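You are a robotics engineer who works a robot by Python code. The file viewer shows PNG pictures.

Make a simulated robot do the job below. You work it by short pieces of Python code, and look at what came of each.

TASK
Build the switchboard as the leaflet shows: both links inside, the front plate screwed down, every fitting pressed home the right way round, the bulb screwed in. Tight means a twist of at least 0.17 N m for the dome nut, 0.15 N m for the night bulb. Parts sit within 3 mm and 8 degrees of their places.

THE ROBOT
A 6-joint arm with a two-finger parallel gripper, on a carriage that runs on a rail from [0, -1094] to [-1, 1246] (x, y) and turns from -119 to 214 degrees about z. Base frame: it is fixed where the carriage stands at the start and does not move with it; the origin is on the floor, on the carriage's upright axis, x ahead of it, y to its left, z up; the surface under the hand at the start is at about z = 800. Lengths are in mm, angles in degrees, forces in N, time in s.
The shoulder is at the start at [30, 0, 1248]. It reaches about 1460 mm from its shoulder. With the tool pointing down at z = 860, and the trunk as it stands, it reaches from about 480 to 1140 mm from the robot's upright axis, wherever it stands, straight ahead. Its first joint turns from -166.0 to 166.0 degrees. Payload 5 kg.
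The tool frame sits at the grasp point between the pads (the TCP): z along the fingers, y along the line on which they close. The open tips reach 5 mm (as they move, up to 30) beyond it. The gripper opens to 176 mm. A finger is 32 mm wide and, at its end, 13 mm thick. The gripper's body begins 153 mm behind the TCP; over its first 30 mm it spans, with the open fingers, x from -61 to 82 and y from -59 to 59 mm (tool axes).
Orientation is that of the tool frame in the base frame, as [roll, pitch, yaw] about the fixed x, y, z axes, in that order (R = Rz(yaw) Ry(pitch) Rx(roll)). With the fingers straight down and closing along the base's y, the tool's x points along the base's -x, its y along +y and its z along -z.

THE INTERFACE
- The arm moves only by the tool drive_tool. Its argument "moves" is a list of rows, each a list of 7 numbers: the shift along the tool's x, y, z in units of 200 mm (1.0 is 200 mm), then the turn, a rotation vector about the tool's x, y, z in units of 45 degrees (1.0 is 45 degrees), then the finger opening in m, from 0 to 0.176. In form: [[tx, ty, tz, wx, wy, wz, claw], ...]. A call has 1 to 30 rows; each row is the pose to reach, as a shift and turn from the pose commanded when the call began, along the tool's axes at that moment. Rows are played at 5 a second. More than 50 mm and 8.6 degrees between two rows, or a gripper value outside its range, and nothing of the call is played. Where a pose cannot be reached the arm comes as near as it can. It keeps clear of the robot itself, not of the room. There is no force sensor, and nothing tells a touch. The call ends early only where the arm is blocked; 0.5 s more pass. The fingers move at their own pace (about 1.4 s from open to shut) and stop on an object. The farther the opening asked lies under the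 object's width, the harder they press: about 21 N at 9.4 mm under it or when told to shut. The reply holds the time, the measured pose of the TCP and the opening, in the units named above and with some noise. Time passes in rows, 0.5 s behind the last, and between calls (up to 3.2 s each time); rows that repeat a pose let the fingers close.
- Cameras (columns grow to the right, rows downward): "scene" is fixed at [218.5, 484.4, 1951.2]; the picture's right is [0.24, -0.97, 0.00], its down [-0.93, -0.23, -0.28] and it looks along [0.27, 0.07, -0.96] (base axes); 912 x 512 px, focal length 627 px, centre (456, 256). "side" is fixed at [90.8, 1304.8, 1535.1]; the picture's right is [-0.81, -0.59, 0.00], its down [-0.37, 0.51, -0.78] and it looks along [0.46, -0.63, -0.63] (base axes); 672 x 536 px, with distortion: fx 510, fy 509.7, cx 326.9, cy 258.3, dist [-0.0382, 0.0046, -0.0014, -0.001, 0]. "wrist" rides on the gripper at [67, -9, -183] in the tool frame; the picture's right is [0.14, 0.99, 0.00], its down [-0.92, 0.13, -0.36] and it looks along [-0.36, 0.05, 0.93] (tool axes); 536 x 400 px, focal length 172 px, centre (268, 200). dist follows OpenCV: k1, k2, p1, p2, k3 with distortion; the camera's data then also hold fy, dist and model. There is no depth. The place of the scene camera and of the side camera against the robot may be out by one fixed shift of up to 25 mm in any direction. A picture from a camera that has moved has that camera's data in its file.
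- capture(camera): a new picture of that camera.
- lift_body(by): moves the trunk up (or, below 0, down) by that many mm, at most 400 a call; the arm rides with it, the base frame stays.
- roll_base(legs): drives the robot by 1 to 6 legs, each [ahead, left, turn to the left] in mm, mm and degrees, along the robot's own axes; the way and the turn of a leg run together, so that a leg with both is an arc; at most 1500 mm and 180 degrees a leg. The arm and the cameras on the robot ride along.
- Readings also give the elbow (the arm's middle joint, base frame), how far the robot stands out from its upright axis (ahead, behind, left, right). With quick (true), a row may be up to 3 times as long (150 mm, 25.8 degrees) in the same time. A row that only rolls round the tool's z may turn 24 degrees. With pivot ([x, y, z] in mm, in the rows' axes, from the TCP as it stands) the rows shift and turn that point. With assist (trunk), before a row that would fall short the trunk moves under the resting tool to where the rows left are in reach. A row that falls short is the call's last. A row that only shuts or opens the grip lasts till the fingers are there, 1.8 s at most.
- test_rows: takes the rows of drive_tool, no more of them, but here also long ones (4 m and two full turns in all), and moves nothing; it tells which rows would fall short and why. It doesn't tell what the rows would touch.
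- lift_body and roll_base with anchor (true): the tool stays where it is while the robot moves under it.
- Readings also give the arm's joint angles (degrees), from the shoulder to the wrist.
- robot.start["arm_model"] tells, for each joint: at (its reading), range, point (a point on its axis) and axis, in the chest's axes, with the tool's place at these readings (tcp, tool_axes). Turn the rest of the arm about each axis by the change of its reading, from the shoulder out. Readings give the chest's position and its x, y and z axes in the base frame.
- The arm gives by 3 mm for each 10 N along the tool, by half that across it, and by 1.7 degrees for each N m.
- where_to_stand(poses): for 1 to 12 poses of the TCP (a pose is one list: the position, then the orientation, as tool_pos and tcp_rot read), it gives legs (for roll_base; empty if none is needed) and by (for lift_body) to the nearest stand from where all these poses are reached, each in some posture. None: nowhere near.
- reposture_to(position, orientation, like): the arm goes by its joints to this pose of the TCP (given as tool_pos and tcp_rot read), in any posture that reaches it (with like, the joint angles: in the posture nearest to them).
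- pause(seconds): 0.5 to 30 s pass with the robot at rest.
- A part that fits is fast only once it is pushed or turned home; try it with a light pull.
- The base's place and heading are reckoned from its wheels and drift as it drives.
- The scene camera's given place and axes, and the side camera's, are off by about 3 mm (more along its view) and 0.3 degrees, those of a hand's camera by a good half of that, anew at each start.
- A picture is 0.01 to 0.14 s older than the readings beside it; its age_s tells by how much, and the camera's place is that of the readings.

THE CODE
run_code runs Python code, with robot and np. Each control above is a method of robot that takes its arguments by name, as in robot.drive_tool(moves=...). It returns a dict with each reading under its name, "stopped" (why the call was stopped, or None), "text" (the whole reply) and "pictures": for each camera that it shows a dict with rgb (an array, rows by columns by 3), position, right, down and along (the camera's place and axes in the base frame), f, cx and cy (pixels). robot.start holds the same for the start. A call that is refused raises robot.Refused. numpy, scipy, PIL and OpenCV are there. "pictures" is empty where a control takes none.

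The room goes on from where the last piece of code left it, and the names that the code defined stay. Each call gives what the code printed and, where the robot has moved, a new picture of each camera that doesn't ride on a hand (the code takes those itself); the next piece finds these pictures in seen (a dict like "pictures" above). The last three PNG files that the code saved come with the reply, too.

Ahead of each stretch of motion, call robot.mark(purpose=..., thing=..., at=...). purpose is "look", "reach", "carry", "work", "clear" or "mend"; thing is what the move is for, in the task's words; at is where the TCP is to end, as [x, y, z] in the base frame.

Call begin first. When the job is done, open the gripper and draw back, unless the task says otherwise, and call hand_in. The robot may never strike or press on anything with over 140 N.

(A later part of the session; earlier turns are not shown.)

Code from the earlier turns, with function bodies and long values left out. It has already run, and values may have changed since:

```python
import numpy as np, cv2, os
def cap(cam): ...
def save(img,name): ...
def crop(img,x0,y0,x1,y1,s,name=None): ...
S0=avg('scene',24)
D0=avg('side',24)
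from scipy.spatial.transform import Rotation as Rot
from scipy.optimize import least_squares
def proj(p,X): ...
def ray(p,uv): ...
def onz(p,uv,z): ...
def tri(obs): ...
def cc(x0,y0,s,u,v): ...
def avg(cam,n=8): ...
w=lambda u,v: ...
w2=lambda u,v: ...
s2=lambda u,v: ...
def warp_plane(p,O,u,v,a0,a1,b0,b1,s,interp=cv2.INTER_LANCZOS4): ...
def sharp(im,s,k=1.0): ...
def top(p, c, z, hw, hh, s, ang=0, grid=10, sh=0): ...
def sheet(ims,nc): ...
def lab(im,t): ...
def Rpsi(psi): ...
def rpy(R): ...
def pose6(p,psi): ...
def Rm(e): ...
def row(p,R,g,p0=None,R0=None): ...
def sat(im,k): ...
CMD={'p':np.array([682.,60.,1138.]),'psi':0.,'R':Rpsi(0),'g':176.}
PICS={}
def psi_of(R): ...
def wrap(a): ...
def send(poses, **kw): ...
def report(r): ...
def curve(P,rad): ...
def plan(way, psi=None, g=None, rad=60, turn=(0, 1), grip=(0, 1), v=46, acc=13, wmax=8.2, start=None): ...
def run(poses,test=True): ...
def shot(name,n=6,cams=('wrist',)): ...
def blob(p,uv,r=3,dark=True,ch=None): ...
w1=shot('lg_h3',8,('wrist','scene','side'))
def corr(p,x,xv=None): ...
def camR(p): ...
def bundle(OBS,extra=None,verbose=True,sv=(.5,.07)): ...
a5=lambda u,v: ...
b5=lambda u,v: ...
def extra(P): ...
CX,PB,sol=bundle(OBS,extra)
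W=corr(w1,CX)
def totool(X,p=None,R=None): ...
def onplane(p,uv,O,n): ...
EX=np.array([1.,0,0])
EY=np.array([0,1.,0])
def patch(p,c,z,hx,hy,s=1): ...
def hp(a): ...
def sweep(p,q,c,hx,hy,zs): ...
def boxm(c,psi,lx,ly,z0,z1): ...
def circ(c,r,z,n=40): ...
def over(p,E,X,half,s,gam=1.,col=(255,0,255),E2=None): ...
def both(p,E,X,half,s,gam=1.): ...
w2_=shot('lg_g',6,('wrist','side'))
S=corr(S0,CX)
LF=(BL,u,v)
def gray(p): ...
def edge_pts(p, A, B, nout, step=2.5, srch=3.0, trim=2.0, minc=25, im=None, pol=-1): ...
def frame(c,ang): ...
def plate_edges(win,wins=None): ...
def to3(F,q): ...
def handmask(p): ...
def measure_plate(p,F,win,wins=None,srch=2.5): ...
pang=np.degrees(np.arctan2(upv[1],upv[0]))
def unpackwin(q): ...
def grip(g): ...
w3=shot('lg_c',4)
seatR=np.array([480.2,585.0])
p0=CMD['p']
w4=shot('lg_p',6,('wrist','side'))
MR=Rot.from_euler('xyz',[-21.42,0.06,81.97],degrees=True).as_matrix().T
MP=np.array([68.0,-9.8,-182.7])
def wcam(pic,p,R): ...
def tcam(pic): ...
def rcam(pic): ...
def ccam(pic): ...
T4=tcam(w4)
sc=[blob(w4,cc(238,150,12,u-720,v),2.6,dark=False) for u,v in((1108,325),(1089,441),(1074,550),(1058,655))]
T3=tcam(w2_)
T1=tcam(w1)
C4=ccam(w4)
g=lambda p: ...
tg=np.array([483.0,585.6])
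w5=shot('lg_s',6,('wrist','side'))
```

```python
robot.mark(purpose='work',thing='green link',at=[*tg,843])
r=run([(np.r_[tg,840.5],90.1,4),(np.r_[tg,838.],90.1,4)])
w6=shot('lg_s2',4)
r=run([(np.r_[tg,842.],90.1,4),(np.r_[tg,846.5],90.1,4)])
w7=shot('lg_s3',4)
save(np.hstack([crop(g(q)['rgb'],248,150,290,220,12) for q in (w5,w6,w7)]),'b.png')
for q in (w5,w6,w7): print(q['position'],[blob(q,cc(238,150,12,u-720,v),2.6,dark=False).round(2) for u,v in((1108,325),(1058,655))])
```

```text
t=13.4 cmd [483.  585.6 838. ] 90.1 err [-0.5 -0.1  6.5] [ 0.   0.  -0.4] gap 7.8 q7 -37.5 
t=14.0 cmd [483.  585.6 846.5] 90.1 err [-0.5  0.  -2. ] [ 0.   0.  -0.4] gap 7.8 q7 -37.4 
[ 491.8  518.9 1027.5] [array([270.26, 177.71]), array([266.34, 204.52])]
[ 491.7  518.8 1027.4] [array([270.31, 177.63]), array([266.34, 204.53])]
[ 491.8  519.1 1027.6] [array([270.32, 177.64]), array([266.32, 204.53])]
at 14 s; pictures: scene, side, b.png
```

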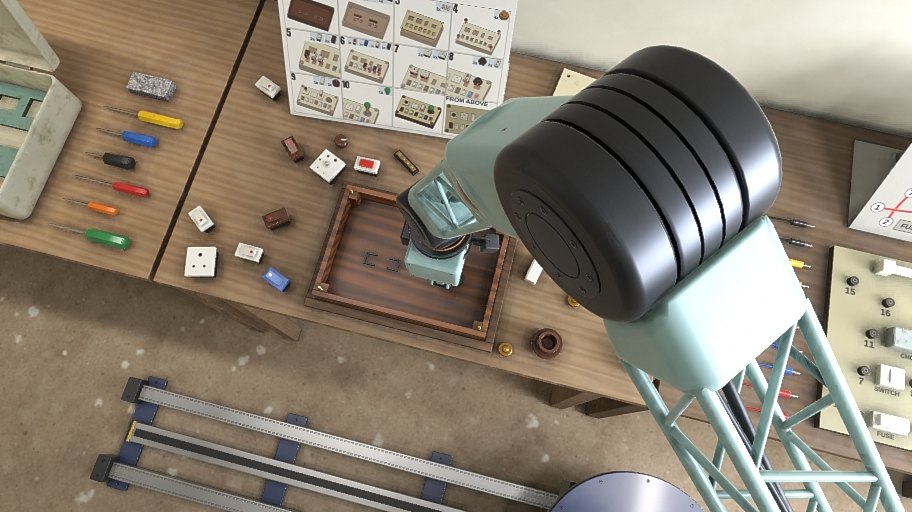

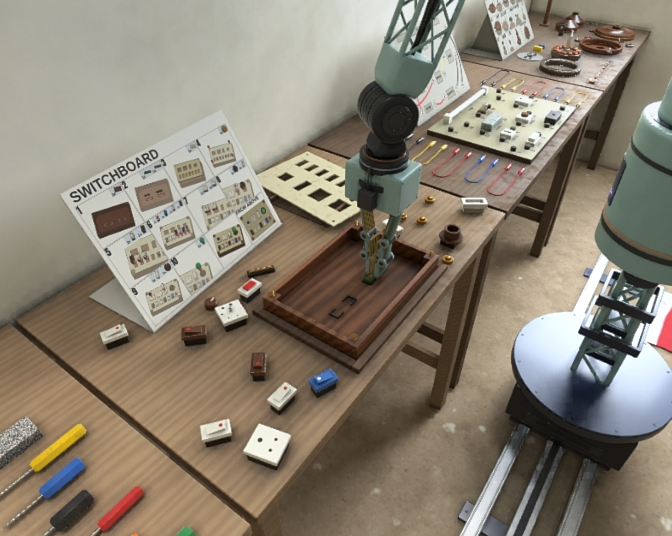

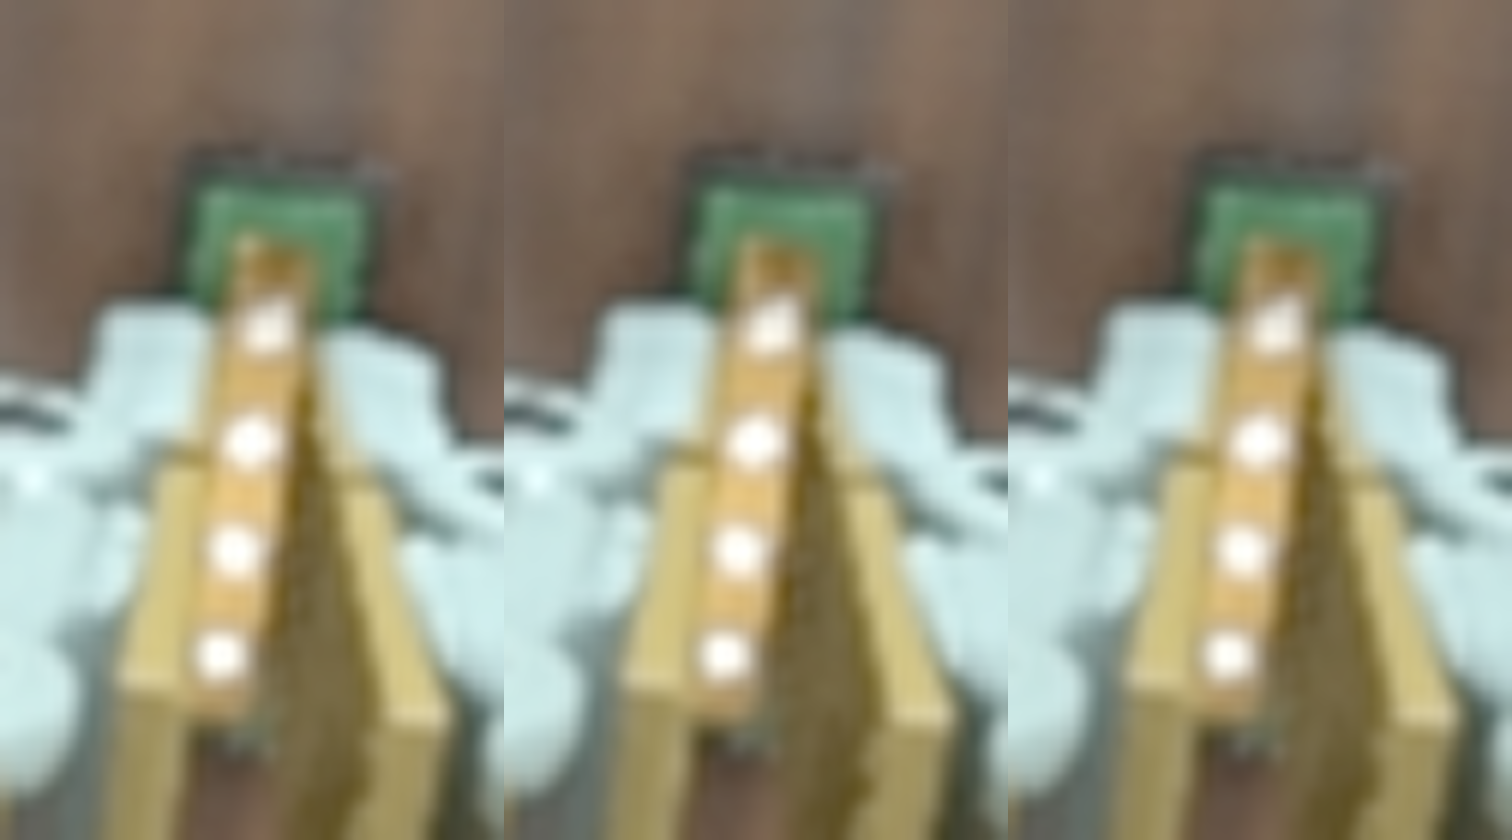

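```python
CX[0]+=2.1; CX[1]+=0.2
S=corr(S0,CX); D=corr(D0,CX)
for k in PB: PB[k]=PB[k]+[2.1,.2,0]
LF=(LF[0]+[2.1,.2,0],LF[1],LF[2])
sN=corr(avg('scene',8),CX)
save(np.hstack([top(q,(689,717),813,40,40,6) for q in (sN,rcam(w1),rcam(w4))]),'a.png')
```

```text
at 14 s; pictures: a.png
```

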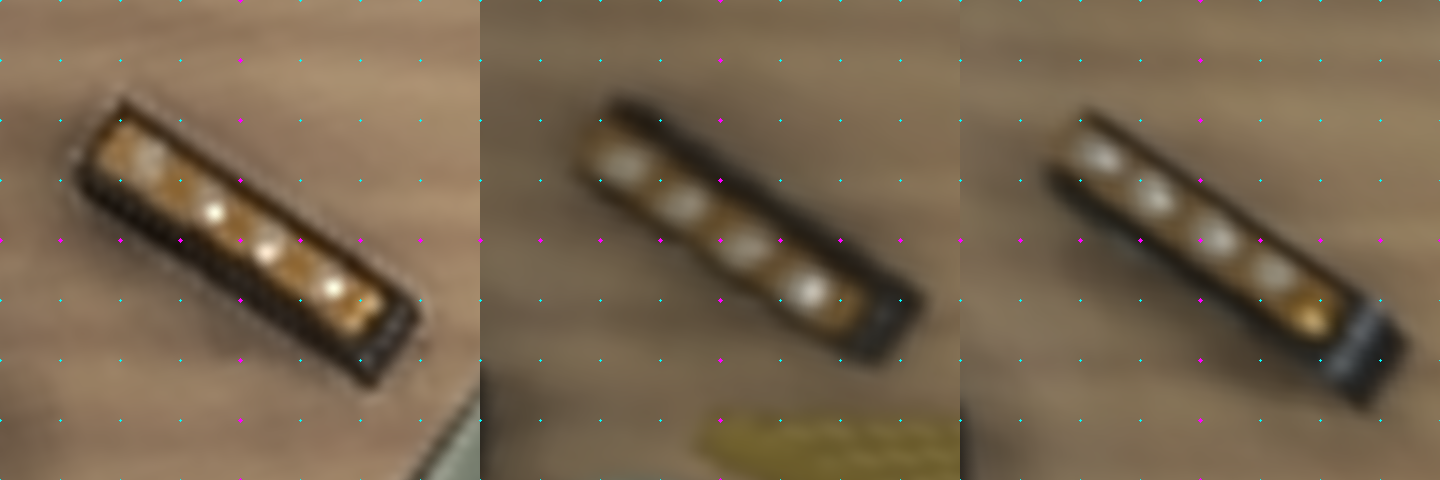

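```python
robot.mark(purpose='clear',thing='green link',at=list(CMD['p']))
grip(28)
tg=np.array([691.2,717.2]); p0=CMD['p']
robot.mark(purpose='reach',thing='black link',at=[*tg,835.8])
r=run(plan([[p0[0],p0[1],915],[*tg,915],[*tg,835.8]],psi=55.3,rad=55,turn=(.12,.75)))
w=shot('lb_g',6)
crop(w['rgb'],0,0,536,340,3,'a.png')
def tooltop(pic,z,hw=40,hh=40,s=6,gam=.7,c=(0,0)):
    # view along the tool; picture up = tool +x (camera side), right = tool +y
    q=tcam(pic); q['rgb']=255*(pic['rgb']/255)**gam
    im=np.clip(warp_plane(q,np.array([c[0],c[1],z],float),EY,EX,-hw,hw,-hh,hh,s,cv2.INTER_CUBIC),0,255).astype(np.uint8).copy()
    for gx in np.arange(-(hw//10)*10,hw+1,10):
        for gy in np.arange(-(hh//10)*10,hh+1,10):
            cv2.circle(im,(int(round((gx+hw)*s)),int(round((hh-gy)*s))),2 if gx==0 or gy==0 else 1,(255,0,255) if gx==0 or gy==0 else (0,255,255),-1)
    return im
save(tooltop(w,22,s=8),'b.png')
```

```text
t=14.6 cmd [483.  585.6 846.5] 90.1 err [0.1 0.7 1.9] [ 0.  -0.1  0. ] gap 28.6 q7 -37.7 
t=17.4 cmd [691.2 717.2 835.8] 55.3 err [0.3 0.8 1.1] [-0.16  0.11  0.3 ] gap 28.6 q7 -8.1
at 17 s; pictures: scene, side, a.png, b.png
```

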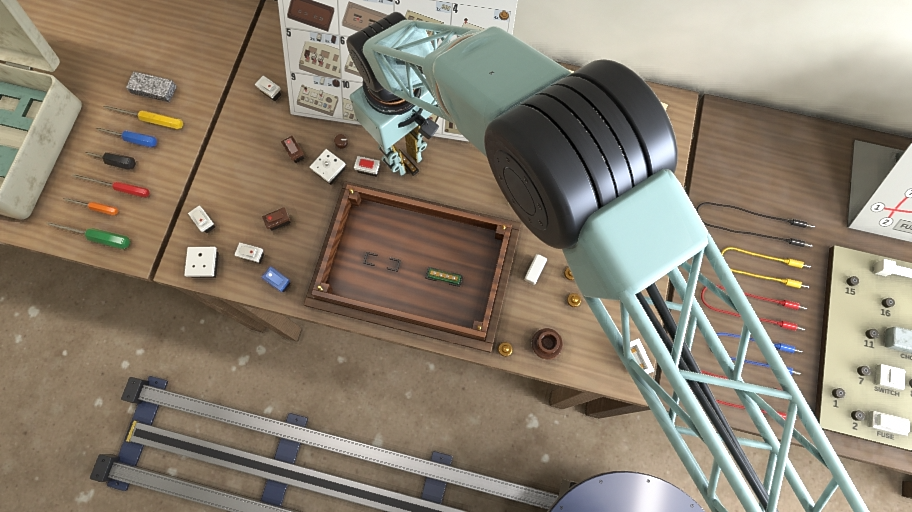

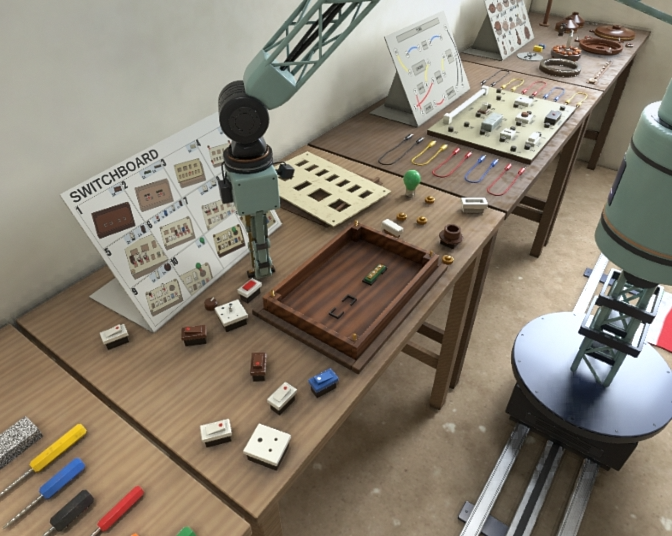

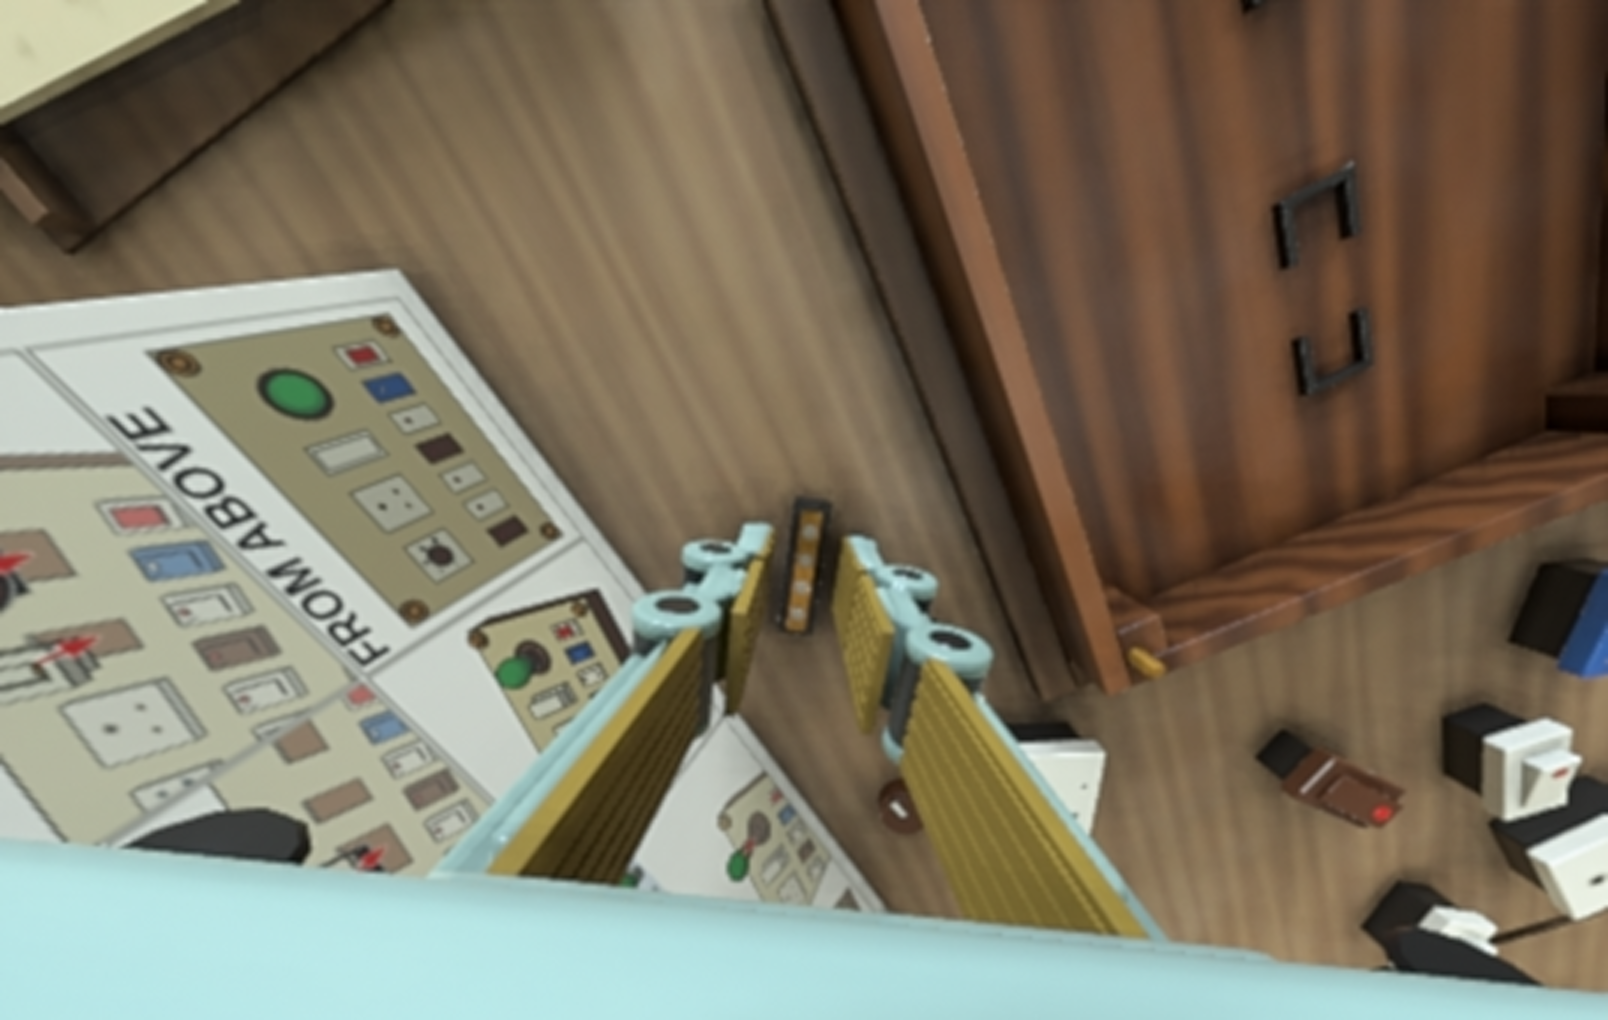

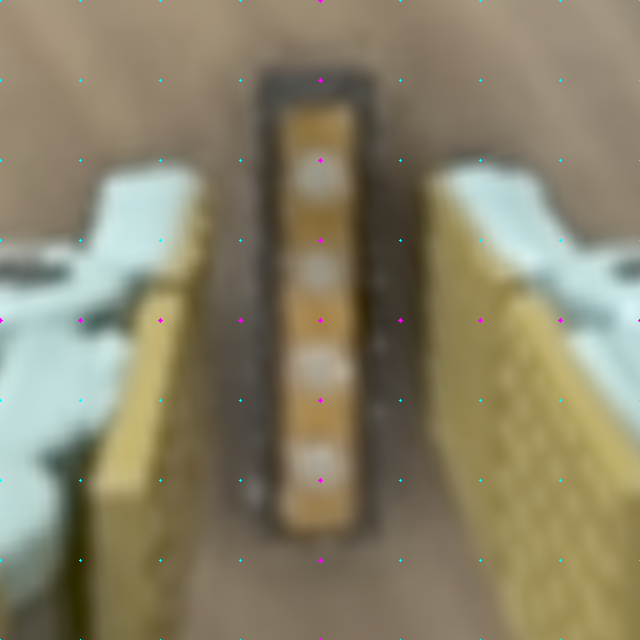

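```python
wl=shot('lb_g',20); q=rcam(wl)
save(sharp(warp_plane(q,*LF,310,415,5,85,14),14,1.0),'a.png')
save(sharp(warp_plane(q,*LF,200,415,5,180,7),7,.8),'b.png')
grip(0)
tg=np.array([482.8,705.4]); p0=CMD['p']
robot.mark(purpose='carry',thing='black link',at=[*tg,844.5])
r=run(plan([[p0[0],p0[1],915],[*tg,915],[*tg,854]],psi=90.1,rad=55,turn=(.15,.8)))
w=shot('lb_p',6)
save(np.hstack([tooltop(w,22,s=7),tooltop(w,854-813,s=7),tooltop(w5,844.5-813,s=7)]),'c.png')
```

```text
t=18.1 cmd [691.2 717.2 835.8] 55.3 err [-0.9  0.1  1.2] [-0.08  0.06  0.3 ] gap 8.2 q7 -8.1 
t=20.8 cmd [482.8 705.4 854. ] 90.1 err [ 1.5  0.  -1.2] [0.2 0.2 0. ] gap 8.2 q7 -33.4
at 21 s; pictures: scene, side, a.png, b.png, c.png
```

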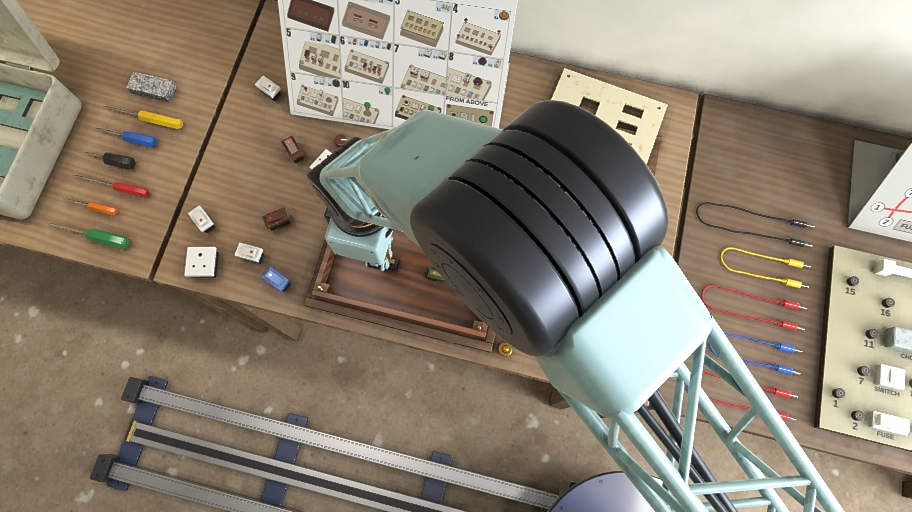

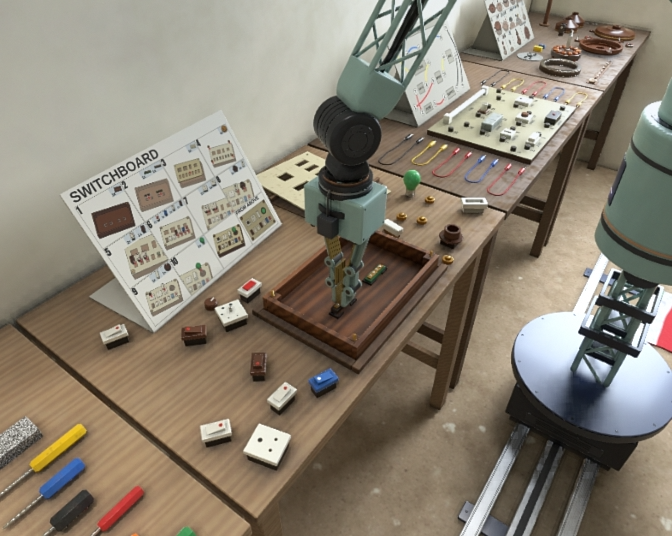

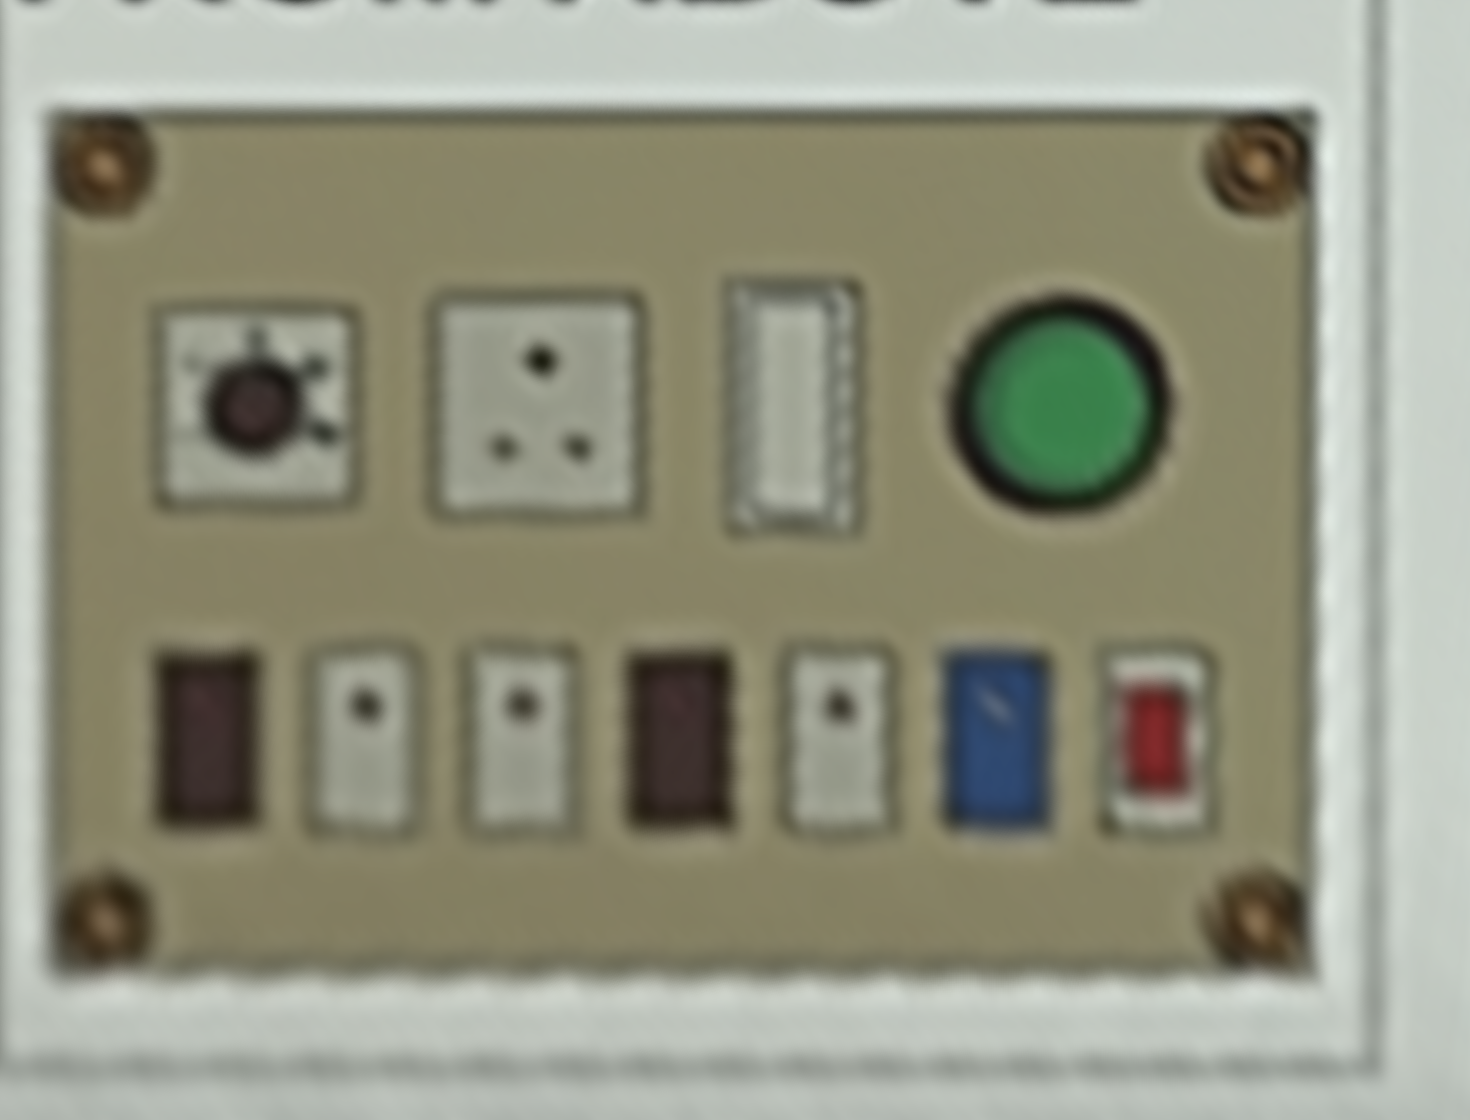

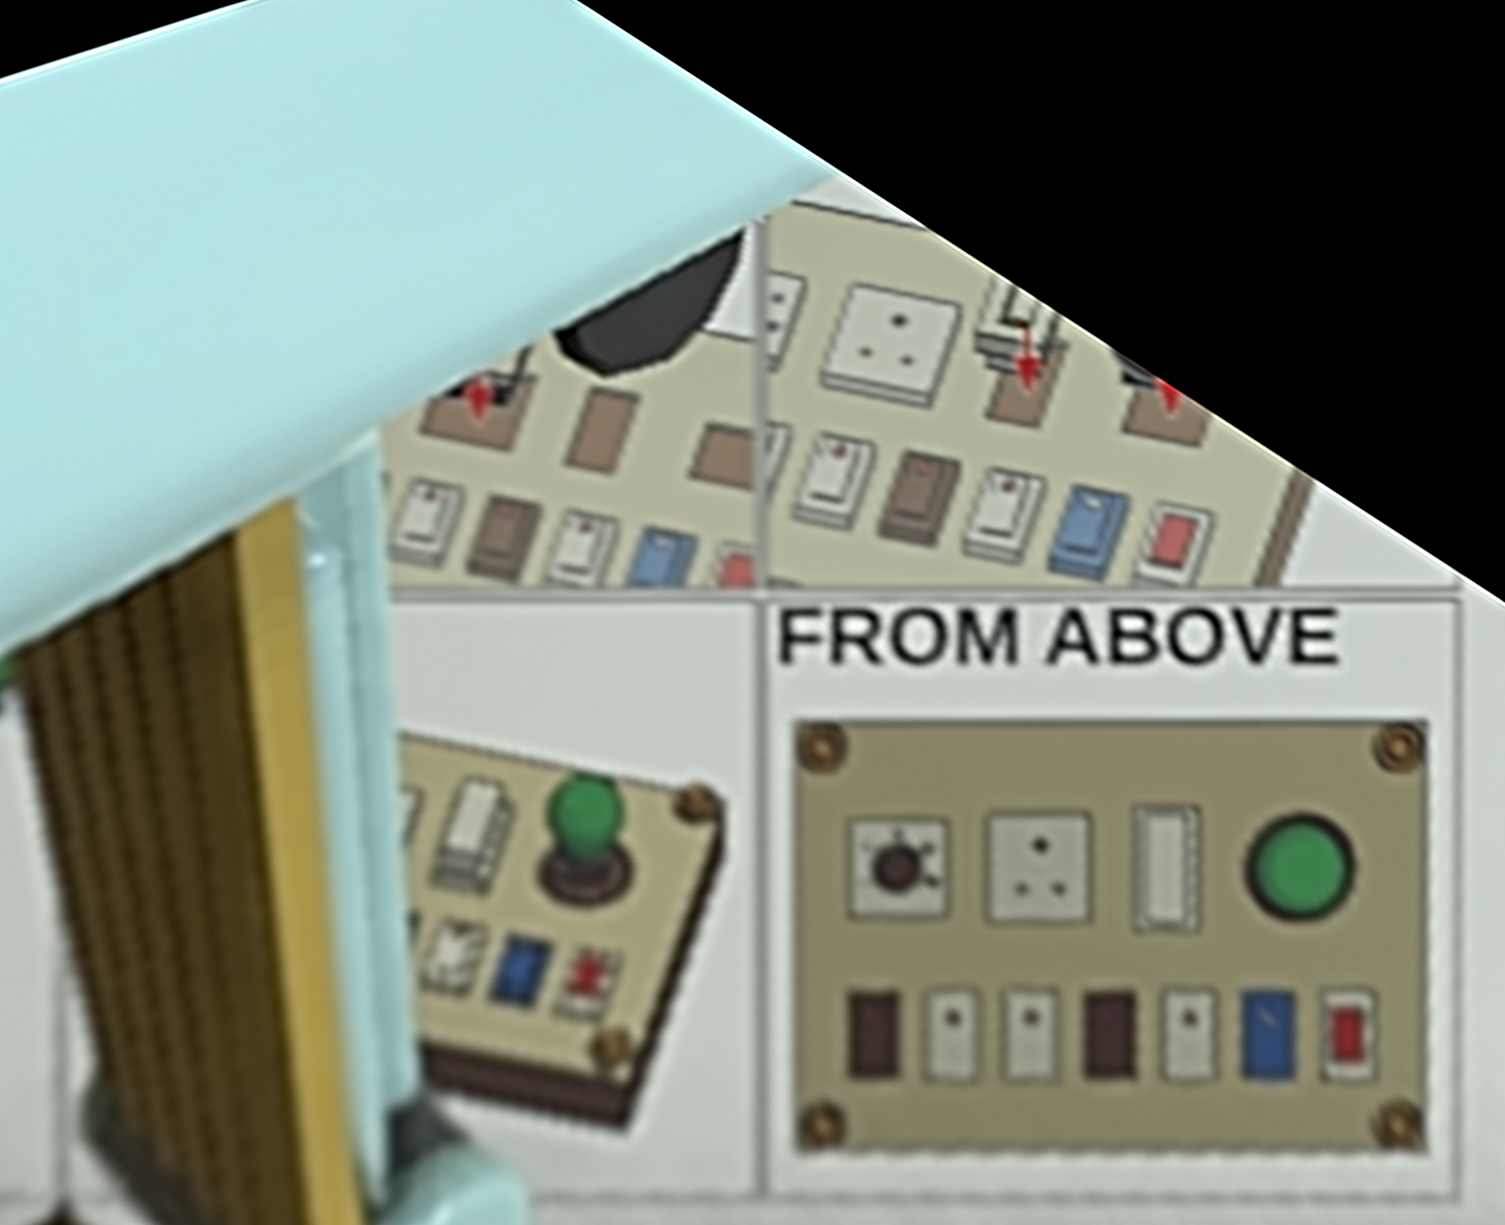

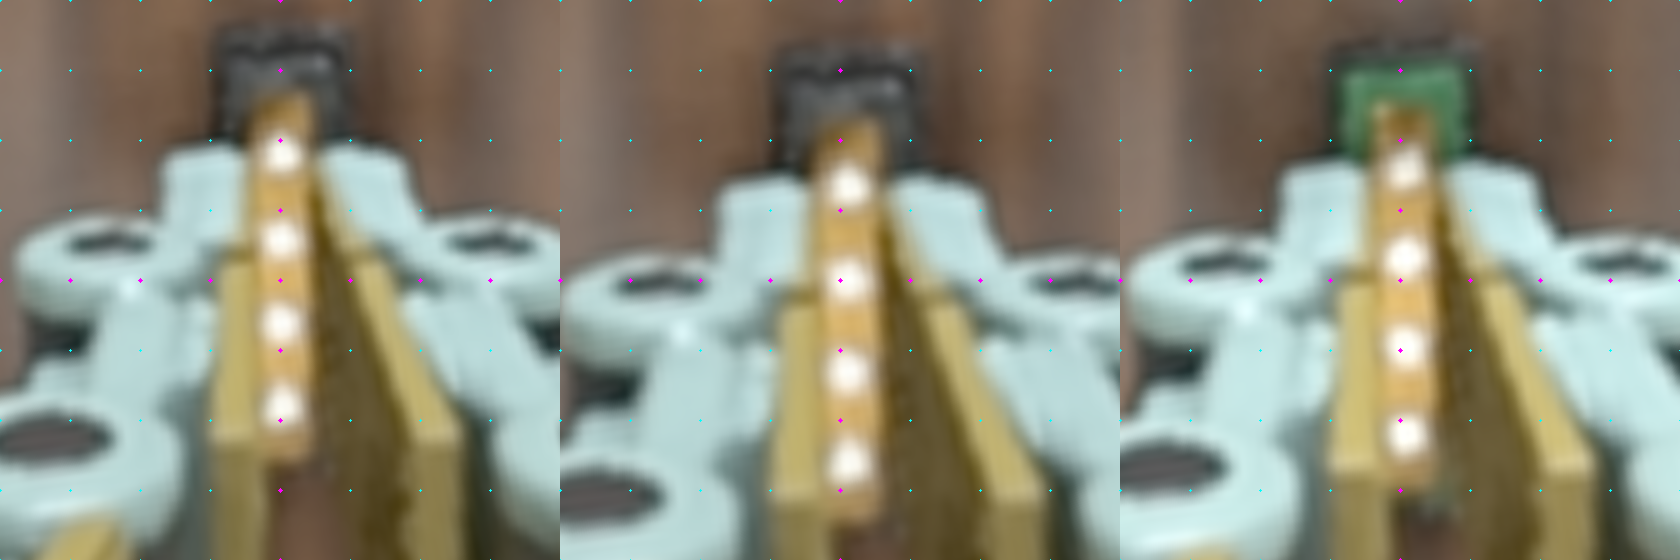

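```python
tg=np.array([482.0,705.5])
r=run([(np.r_[tg,z_],90.1,0) for z_ in (851.5,848.5,846,843.5,841,840)])
w=shot('lb_s',4)
robot.mark(purpose='work',thing='black link',at=[*tg,844.5])
r=run([(np.r_[tg,z_],90.1,0) for z_ in (843.5,846.5)])
wb=shot('lb_s2',4)
save(np.hstack([tooltop(w,31.5,s=7),tooltop(wb,31.5,s=7)]),'c.png')
```

```text
t=22.1 cmd [482.  705.5 840. ] 90.1 err [0.8 0.  5.6] [-0.1 -0.   0. ] gap 8.2 q7 -32.8 
t=22.8 cmd [482.  705.5 846.5] 90.1 err [-0.1  0.4 -1.3] [-0.   0.2 -0. ] gap 8.2 q7 -33.0
at 23 s; pictures: scene, side, c.png
```

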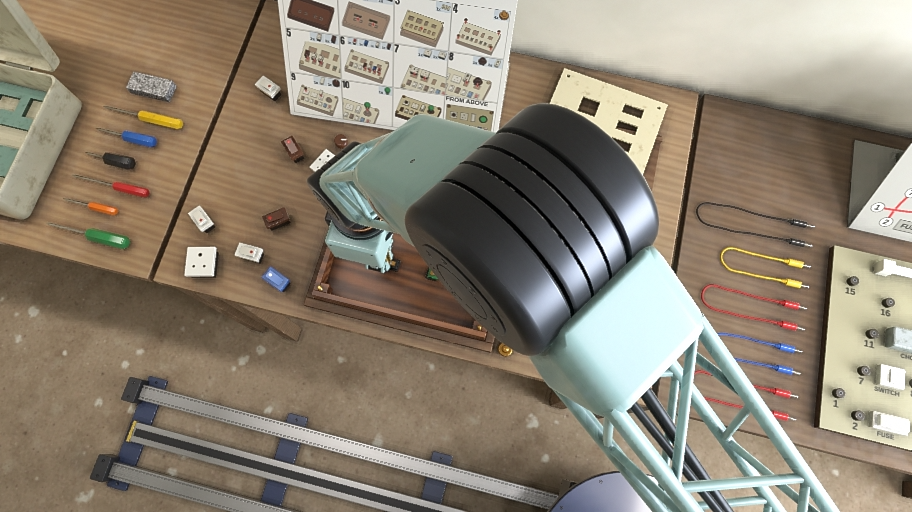

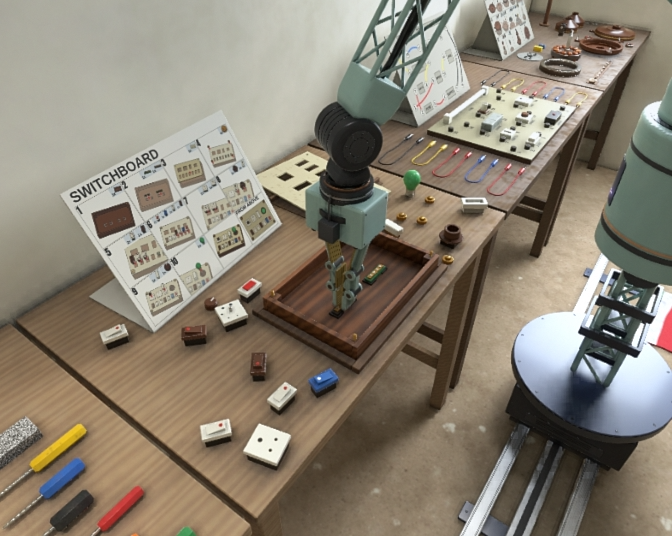

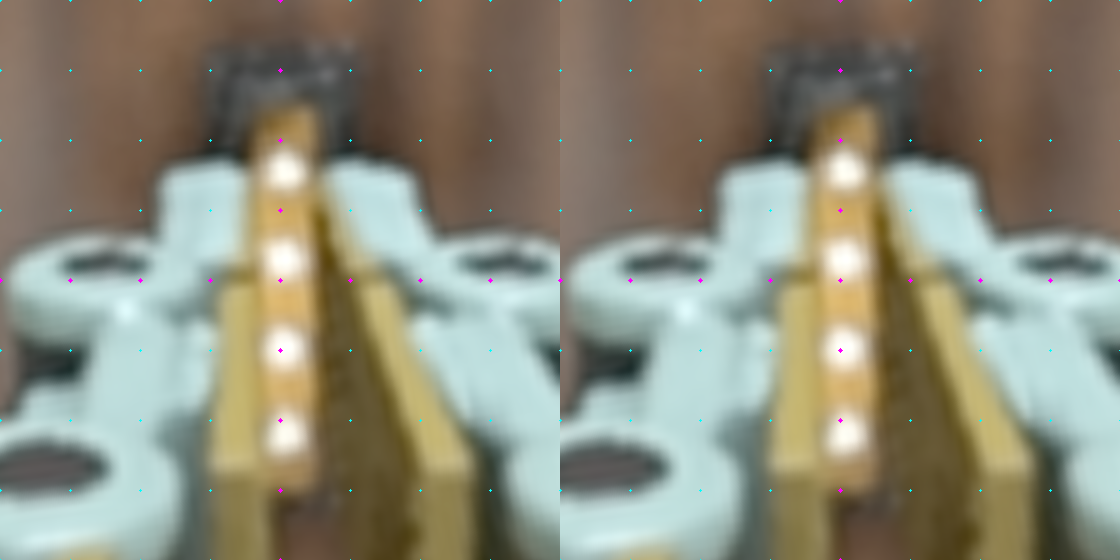

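```python
def motion(A,B,z,region=None):
    # true motion of the tool from picture A to B (base axes), from the background
    a=np.clip(gray(A),0,255).astype(np.uint8); b=np.clip(gray(B),0,255).astype(np.uint8)
    m=(handmask(A)&handmask(B)).astype(np.uint8); m=cv2.erode(m,np.ones((11,11),np.uint8))
    P=cv2.goodFeaturesToTrack(a,300,.01,6,mask=m)
    Q,ok,er=cv2.calcOpticalFlowPyrLK(a,b,P,None,winSize=(15,15),maxLevel=2,criteria=(3,50,.001))
    P=P[ok[:,0]==1,0]+.5; Q=Q[ok[:,0]==1,0]+.5
    c=ccam(A); X=np.array([onz(c,q,z) for q in P]); p0=A['cmd']['p']; R0=A['cmd']['R']
    k=(X[:,0]>355)&(np.linalg.norm(X-p0,axis=1)<330)
    if region: k&=region(X)
    X=X[k]; Q=Q[k]
    def f(x): return ((proj(wcam(A,p0+x[:3],Rot.from_rotvec(np.radians(x[3:])).as_matrix()@R0),X)-Q)/.1).ravel()
    s=least_squares(f,np.zeros(6),loss='cauchy'); return s.x.round(2),len(X),np.median(np.abs(s.fun)).round(2)
print(motion(PICS['lb_s'],PICS['lb_s2'],825)); print(motion(PICS['lb_p'],PICS['lb_s'],825)); print(motion(PICS['lg_s2'],PICS['lg_s3'],825)); print(motion(PICS['lg_s'],PICS['lg_s2'],825))
# plate and its stand
S=corr(S0,CX)
pc=np.mean([PB['hole'+k] for k in 'ABCD'],axis=0); print(pc,pang)
FP=frame(pc,pang)
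WIN={**{'s%d'%(i+1):[-120+40*i,-50,21.4,40.6] for i in range(7)},'reg':[-108,35,44.6,44.6],'soc':[-36.2,35,46,50.6],'fus':[27.2,35,22.8,52.5],'hol':[95.6,35,36,36.6]}
print(to3(FP,(1.3,28)))
for z_ in (801,804,808,812): print(z_)
zs=np.arange(796,820,.5); c=to3(FP,(-36,35))[0]
print(sweep(rcam(w1),rcam(w2_),c,15,15,zs),sweep(rcam(w2_),S,c,15,15,zs))
save(np.hstack([top(g(q),(850,480),804,60,80,4) for q in (rcam(w1),rcam(w2_),rcam(wl))]),'a.png')
```

```text
(array([-0.17, -0.  , -0.03, -0.01, -0.01,  0.02]), 54, np.float64(0.38))
(array([-1.24, -1.2 , -5.97, -0.31,  0.27,  0.23]), 55, np.float64(3.32))
(array([-0.01, -0.  , -0.24, -0.06, -0.02, -0.01]), 90, np.float64(0.71))
(array([-0.01, -0.01, -0.06,  0.02, -0.03,  0.  ]), 87, np.float64(0.51))
[793.51734275 372.39462253 820.91213964] 81.7769245581782
[[798.80874839 399.92081054 820.91213964]]
801
804
808
812
(np.float64(807.5), np.float64(0.85)) (np.float64(819.5), np.float64(0.72))
at 23 s; pictures: a.png
```

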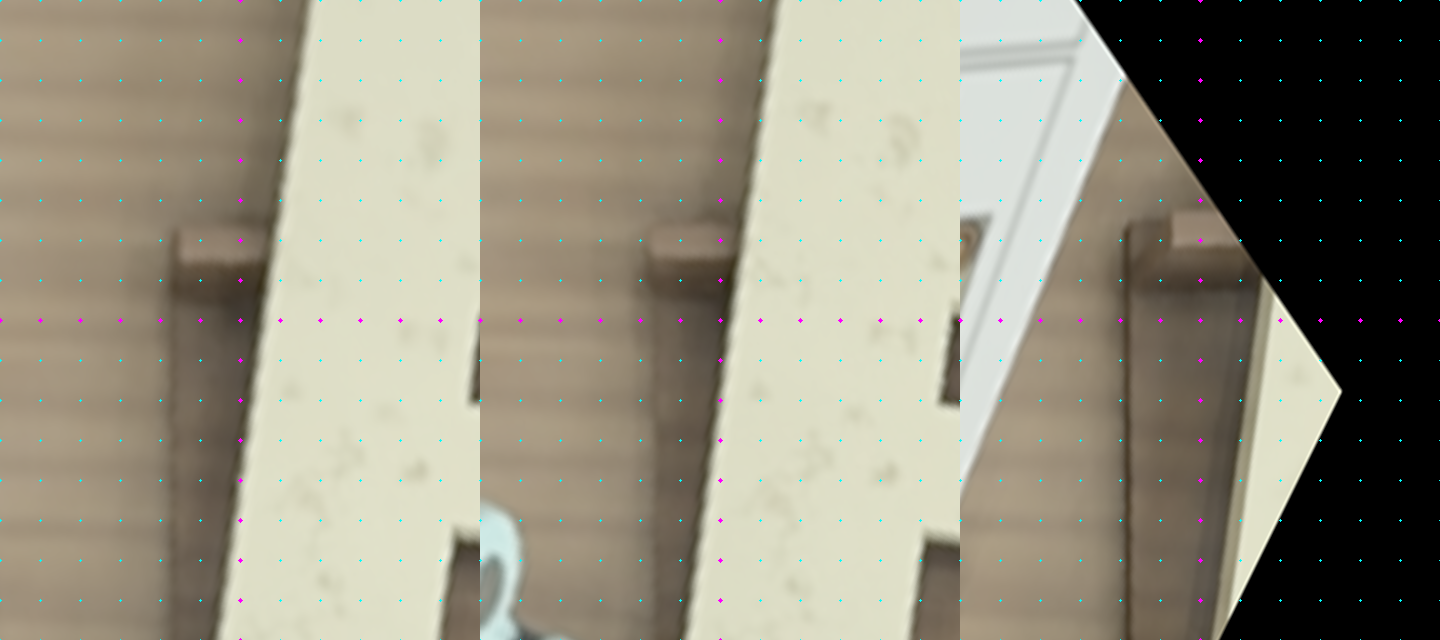

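```python
def box_edges(d):
    hu,hv,ps,wt=d; E=[]
    for s in(1,-1):
        E.append((np.array([s*hu,-hv+ps+1]),np.array([s*hu,hv-ps-1]),np.array([-s,0.])))
        E.append((np.array([-hu+ps+1,s*hv]),np.array([hu-ps-1,s*hv]),np.array([0.,-s])))
        for t in(1,-1):
            E.append((np.array([s*(hu-ps),t*(hv-ps)]),np.array([s*(hu-ps),t*hv]),np.array([-s,0.])))
            E.append((np.array([s*(hu-ps),t*(hv-ps)]),np.array([s*hu,t*(hv-ps)]),np.array([0.,-t])))
    return E
def measure_box(p,F,d,srch=2.5):
    out=[]
    for i,(a,b,n) in enumerate(box_edges(d)):
        A,B=to3(F,[a,b]); n3=n[0]*F[1]+n[1]*F[2]
        t,U,N=edge_pts(p,A,B,n3,srch=srch,step=5 if np.linalg.norm(A-B)>30 else 2,minc=5,im=p['rgb'][...,0])
        if len(t): out.append((i,t,U,N))
    return out
def tealmask(p):
    im=p['rgb']; R_,G_,B_=im[...,0],im[...,1],im[...,2]
    m=(((G_-R_>14)&(B_-R_>10))|((G_>0.74*R_)&(B_<0.55*G_))).astype(np.uint8); m=cv2.morphologyEx(m,cv2.MORPH_OPEN,np.ones((2,2),np.uint8))
    m=cv2.dilate(m,np.ones((11,11),np.uint8))>0
    yy,xx=np.mgrid[:400,:536]; m|=yy>262+xx*0.09
    return ~m
handmask=tealmask
def vcam(pic,x,m=np.zeros(6),base=None):
    p,R=(pic['cmd']['p'],pic['cmd']['R']) if base is None else base
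    R=Rot.from_rotvec(np.radians(x[3:6])).as_matrix()@R; q=wcam(pic,p+x[:3],R)
    q['position']=q['position']+R@m[:3]; R2=MR@Rot.from_rotvec(np.radians(m[3:6])).as_matrix().T@R.T
    q['right'],q['down'],q['along']=R2; q['_R']=R2; q['tp']=p+x[:3]; q['tR']=R; return q
names=['lg_h3','lg_g','lg_p','lg_s','lb_g','lb_p','lb_s2']; V=[PICS[n] for n in names]
for p in V: p['mask']=tealmask(p); gray(p)
nv=6*len(V)
# params: views, mount(6), box(x,y,z,yaw), dims(3), plate(x,y,z,yaw), bias(2), scene(6), side(6)
z=np.r_[np.zeros(nv),np.zeros(6),494.3,645.3,845,0,150,100,16,pc,pang,.1,.3,np.zeros(12)]
zc={'lg_s':1.5,'lb_s2':-1.5}
for i,n in enumerate(names): z[6*i+2]=zc.get(n,0)
def cams(z): return [vcam(p,z[6*i:6*i+6],z[nv:nv+6]) for i,p in enumerate(V)]+[corr(S0,CX,z[-12:-6]),corr(D0,CX,z[-6:])]
def eres(q,F,E,M,bias,s):
    if not M: return np.zeros(0)
    X=np.vstack([to3(F,E[e][0]+t[:,None]*(E[e][1]-E[e][0])) for e,t,U,N in M]); U=np.vstack([m[2] for m in M]); N=np.vstack([m[3] for m in M])
    return (((U-proj(q,X))*N).sum(1)-bias)/s
def models(z): return frame(z[nv+6:nv+9],z[nv+9]),np.r_[z[nv+10:nv+13],10],frame(z[nv+13:nv+16],z[nv+16])
for it in range(3):
    FB_,d,FP=models(z); Q=cams(z)
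    MB=[measure_box(q,FB_,d) for q in Q]; MPl=[measure_plate(q,FP,WIN) if q['cam']!='side' else [] for q in Q]
    def f(z):
        FB_,d,FP=models(z); Q=cams(z); EB=box_edges(d); EP=plate_edges(WIN)
        pr=np.concatenate([np.r_[(z[6*i:6*i+3]-[0,0,zc.get(n,0)])/.8,z[6*i+3:6*i+6]/.12] for i,n in enumerate(names)])
        r=[pr,z[nv:nv+6]/[1,.3,1,.15,.15,.15],z[-12:]/np.tile([2,2,2,.15,.15,.15],2),(d[:2]-[150,100])/.05]
        for q,mb,mp in zip(Q,MB,MPl): r+=[eres(q,FB_,EB,mb,z[nv+17],.35),eres(q,FP,EP,mp,z[nv+18] if q['cam']=='wrist' else .18,.3)]
        return np.concatenate(r)
    s=least_squares(f,z,loss='soft_l1'); z=s.x
for i,n in enumerate(names):
    p=V[i]; print(n,z[6*i:6*i+6].round(2),'read',(np.array(p['read']['tool_pos'])-p['cmd']['p']).round(1),np.degrees(Rot.from_matrix(Rm(p['read']['tcp_rot'])@p['cmd']['R'].T).as_rotvec()).round(2),sum(len(m[1]) for m in MB[i]))
print('mount',z[nv:nv+6].round(2),'box',z[nv+6:nv+13].round(2),'plate',z[nv+13:nv+17].round(2),'bias',z[nv+17:nv+19].round(2),z[-12:].round(2),np.median(np.abs(s.fun)))
Q=cams(z); FB_,d,FP=models(z)
E=[to3(FB_,[a,b]) for a,b,n in box_edges(d)]
for su in(1,-1):
    for sv in(1,-1):
        c=to3(FB_,(146*su,96*sv))[0]; E+=circ(c,3,c[2])+circ(c,3,c[2]+13)
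save(sheet([over(Q[i],E,to3(FB_,c)[0],22,9,.7) for i,c in((0,(146,-96)),(1,(146,96)),(2,(146,96)),(2,(146,-96)),(4,(-146,96)),(5,(-146,96)),(5,(-146,-96)),(8,(-146,96)))],4),'a.png')
```

```text
lg_h3 [-0.69  0.43  0.33  0.01 -0.06 -0.03] read [-1.2  0.9 -0.1] [-0.09  0.04 -0.1 ] 144
lg_g [ 0.73 -0.11 -0.63 -0.12  0.18  0.21] read [ 0.6 -0.2 -0.2] [-0.05  0.13  0.1 ] 68
lg_p [-0.62 -1.09 -0.2  -0.01 -0.04 -0.15] read [-1.2 -0.1 -0.3] [-0.  -0.1 -0.3] 104
lg_s [-0.12  0.42  1.47  0.05 -0.03 -0.25] read [-0.5 -0.1  1.5] [ 0.   0.  -0.4] 107
lb_g [0.12 0.06 0.27 0.07 0.11 0.04] read [0.3 0.8 1.1] [-0.16  0.11  0.3 ] 82
lb_p [ 0.69 -0.06 -0.31  0.16  0.01  0.03] read [ 1.5  0.  -1.2] [0.2 0.2 0. ] 115
lb_s2 [ 0.6  -0.19 -1.35  0.01  0.02  0.02] read [-0.1  0.4 -1.3] [-0.   0.2 -0. ] 118
mount [ 0.23 -0.05  0.5  -0.08 -0.09  0.07] box [494.04 645.45 845.16   0.15 149.92 100.16  16.19] plate [793.97 371.61 819.86  81.83] bias [0.01 0.42] [-2.16  0.33  0.92 -0.04 -0.08 -0.   -4.52  0.96  1.12  0.07 -0.23  0.01] 0.2568126057379486
at 23 s; pictures: a.png
```

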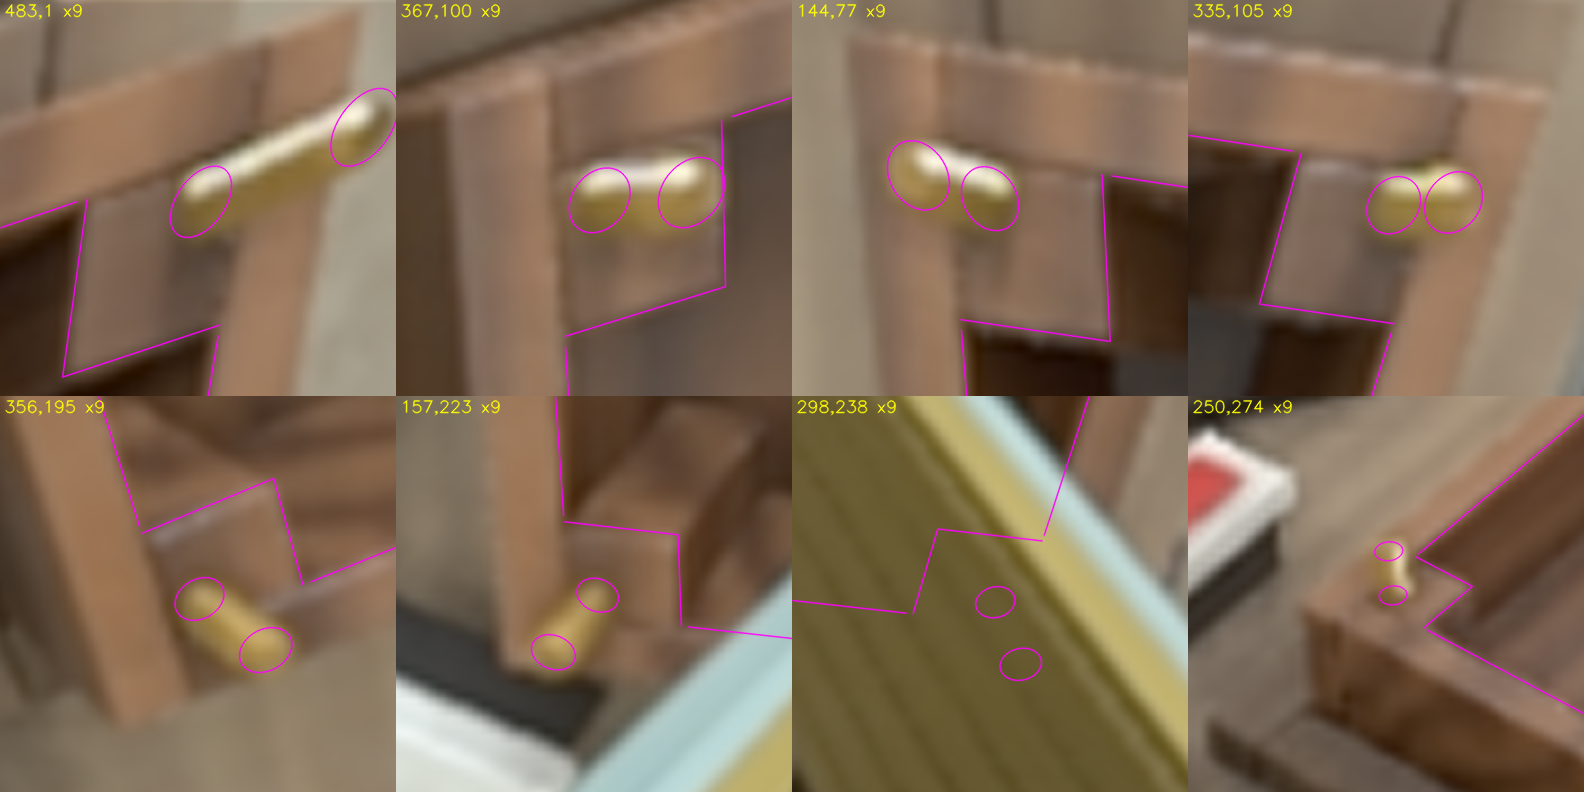

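```python
m=z[nv:nv+6]; MP=MP+m[:3]; MR=MR@Rot.from_rotvec(np.radians(m[3:6])).as_matrix().T
XS=z[-12:-6].copy(); XD=z[-6:].copy(); S=corr(S0,CX,XS); D=corr(D0,CX,XD)
for i,n in enumerate(names): PICS[n]['x']=z[6*i:6*i+6].copy()
BOX=FB_; BOXANG=z[nv+9]; BOXD=d.copy(); PL0=FP; PLANG=z[nv+16]
def fix(name,n=8):
    return corr(avg(name,n),CX,XS if name=='scene' else XD)
def guess(pic,k=.55):
    e=np.array(pic['read']['tool_pos'])-pic['cmd']['p']; er=np.degrees(Rot.from_matrix(Rm(pic['read']['tcp_rot'])@pic['cmd']['R'].T).as_rotvec())
    return np.r_[e*k,er*k]
def fit_plate(q,c,ang,free=(0,1,2,3),wins=None,tilt=False,its=3,srch=2.5):
    # plate pose in the frame of camera q
    x=np.r_[c,ang,0,0]; fr=list(free)+([4,5] if tilt else [])
    def FF(x):
        O,u,v=frame(x[:3],x[3]); R=Rot.from_rotvec(np.radians(x[4]*u+x[5]*v)).as_matrix(); return O,R@u,R@v
    EP=plate_edges(WIN,wins)
    for it in range(its):
        M=measure_plate(q,FF(x),WIN,wins,srch=srch if it==0 else 1.8)
        def f(y):
            xx=x.copy(); xx[fr]=y; return eres(q,FF(xx),EP,M,.42 if q['cam']=='wrist' else .18,.25)
        s=least_squares(f,x[fr],loss='cauchy'); x[fr]=s.x
    return x,FF(x),len(s.fun),np.median(np.abs(s.fun))
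robot.mark(purpose='clear',thing='black link',at=list(CMD['p']))
grip(38)
tg=to3(PL0,(1.3,28))[0][:2]; p0=CMD['p']; print(tg)
robot.mark(purpose='reach',thing='front plate',at=[*tg,839])
r=run(plan([[p0[0],p0[1],925],[*tg,925],[*tg,862]],psi=PLANG,rad=60,turn=(.1,.8)))
w=shot('pl_h',6); w['mask']=tealmask(w)
crop(w['rgb'],0,0,536,340,3,'a.png')
x,F_,n_,e_=fit_plate(ccam(w),PL0[0],PLANG,srch=3.5); print(x.round(2),n_,e_,to3(F_,(1.3,28)))
save(tooltop(w,862-x[2],hw=60,hh=50,s=7),'b.png')
```

```text
t=23.5 cmd [482.  705.5 846.5] 90.1 err [-0.4 -0.3  0.2] [-0.   0.2 -0. ] gap 37.9 q7 -33.0 
[799.23450594 399.1383235 ]
t=27.1 cmd [799.2 399.1 862. ] 81.8 err [ 1.2 -0.1 -0.1] [ 0.11  0.08 -0.03] gap 37.9 q7 -54.7 
[792.63 370.9  820.22  81.8    0.     0.  ] 280 0.34877276158572357 [[797.91286458 398.42568449 820.219395  ]]
at 27 s; pictures: scene, side, a.png, b.png
```

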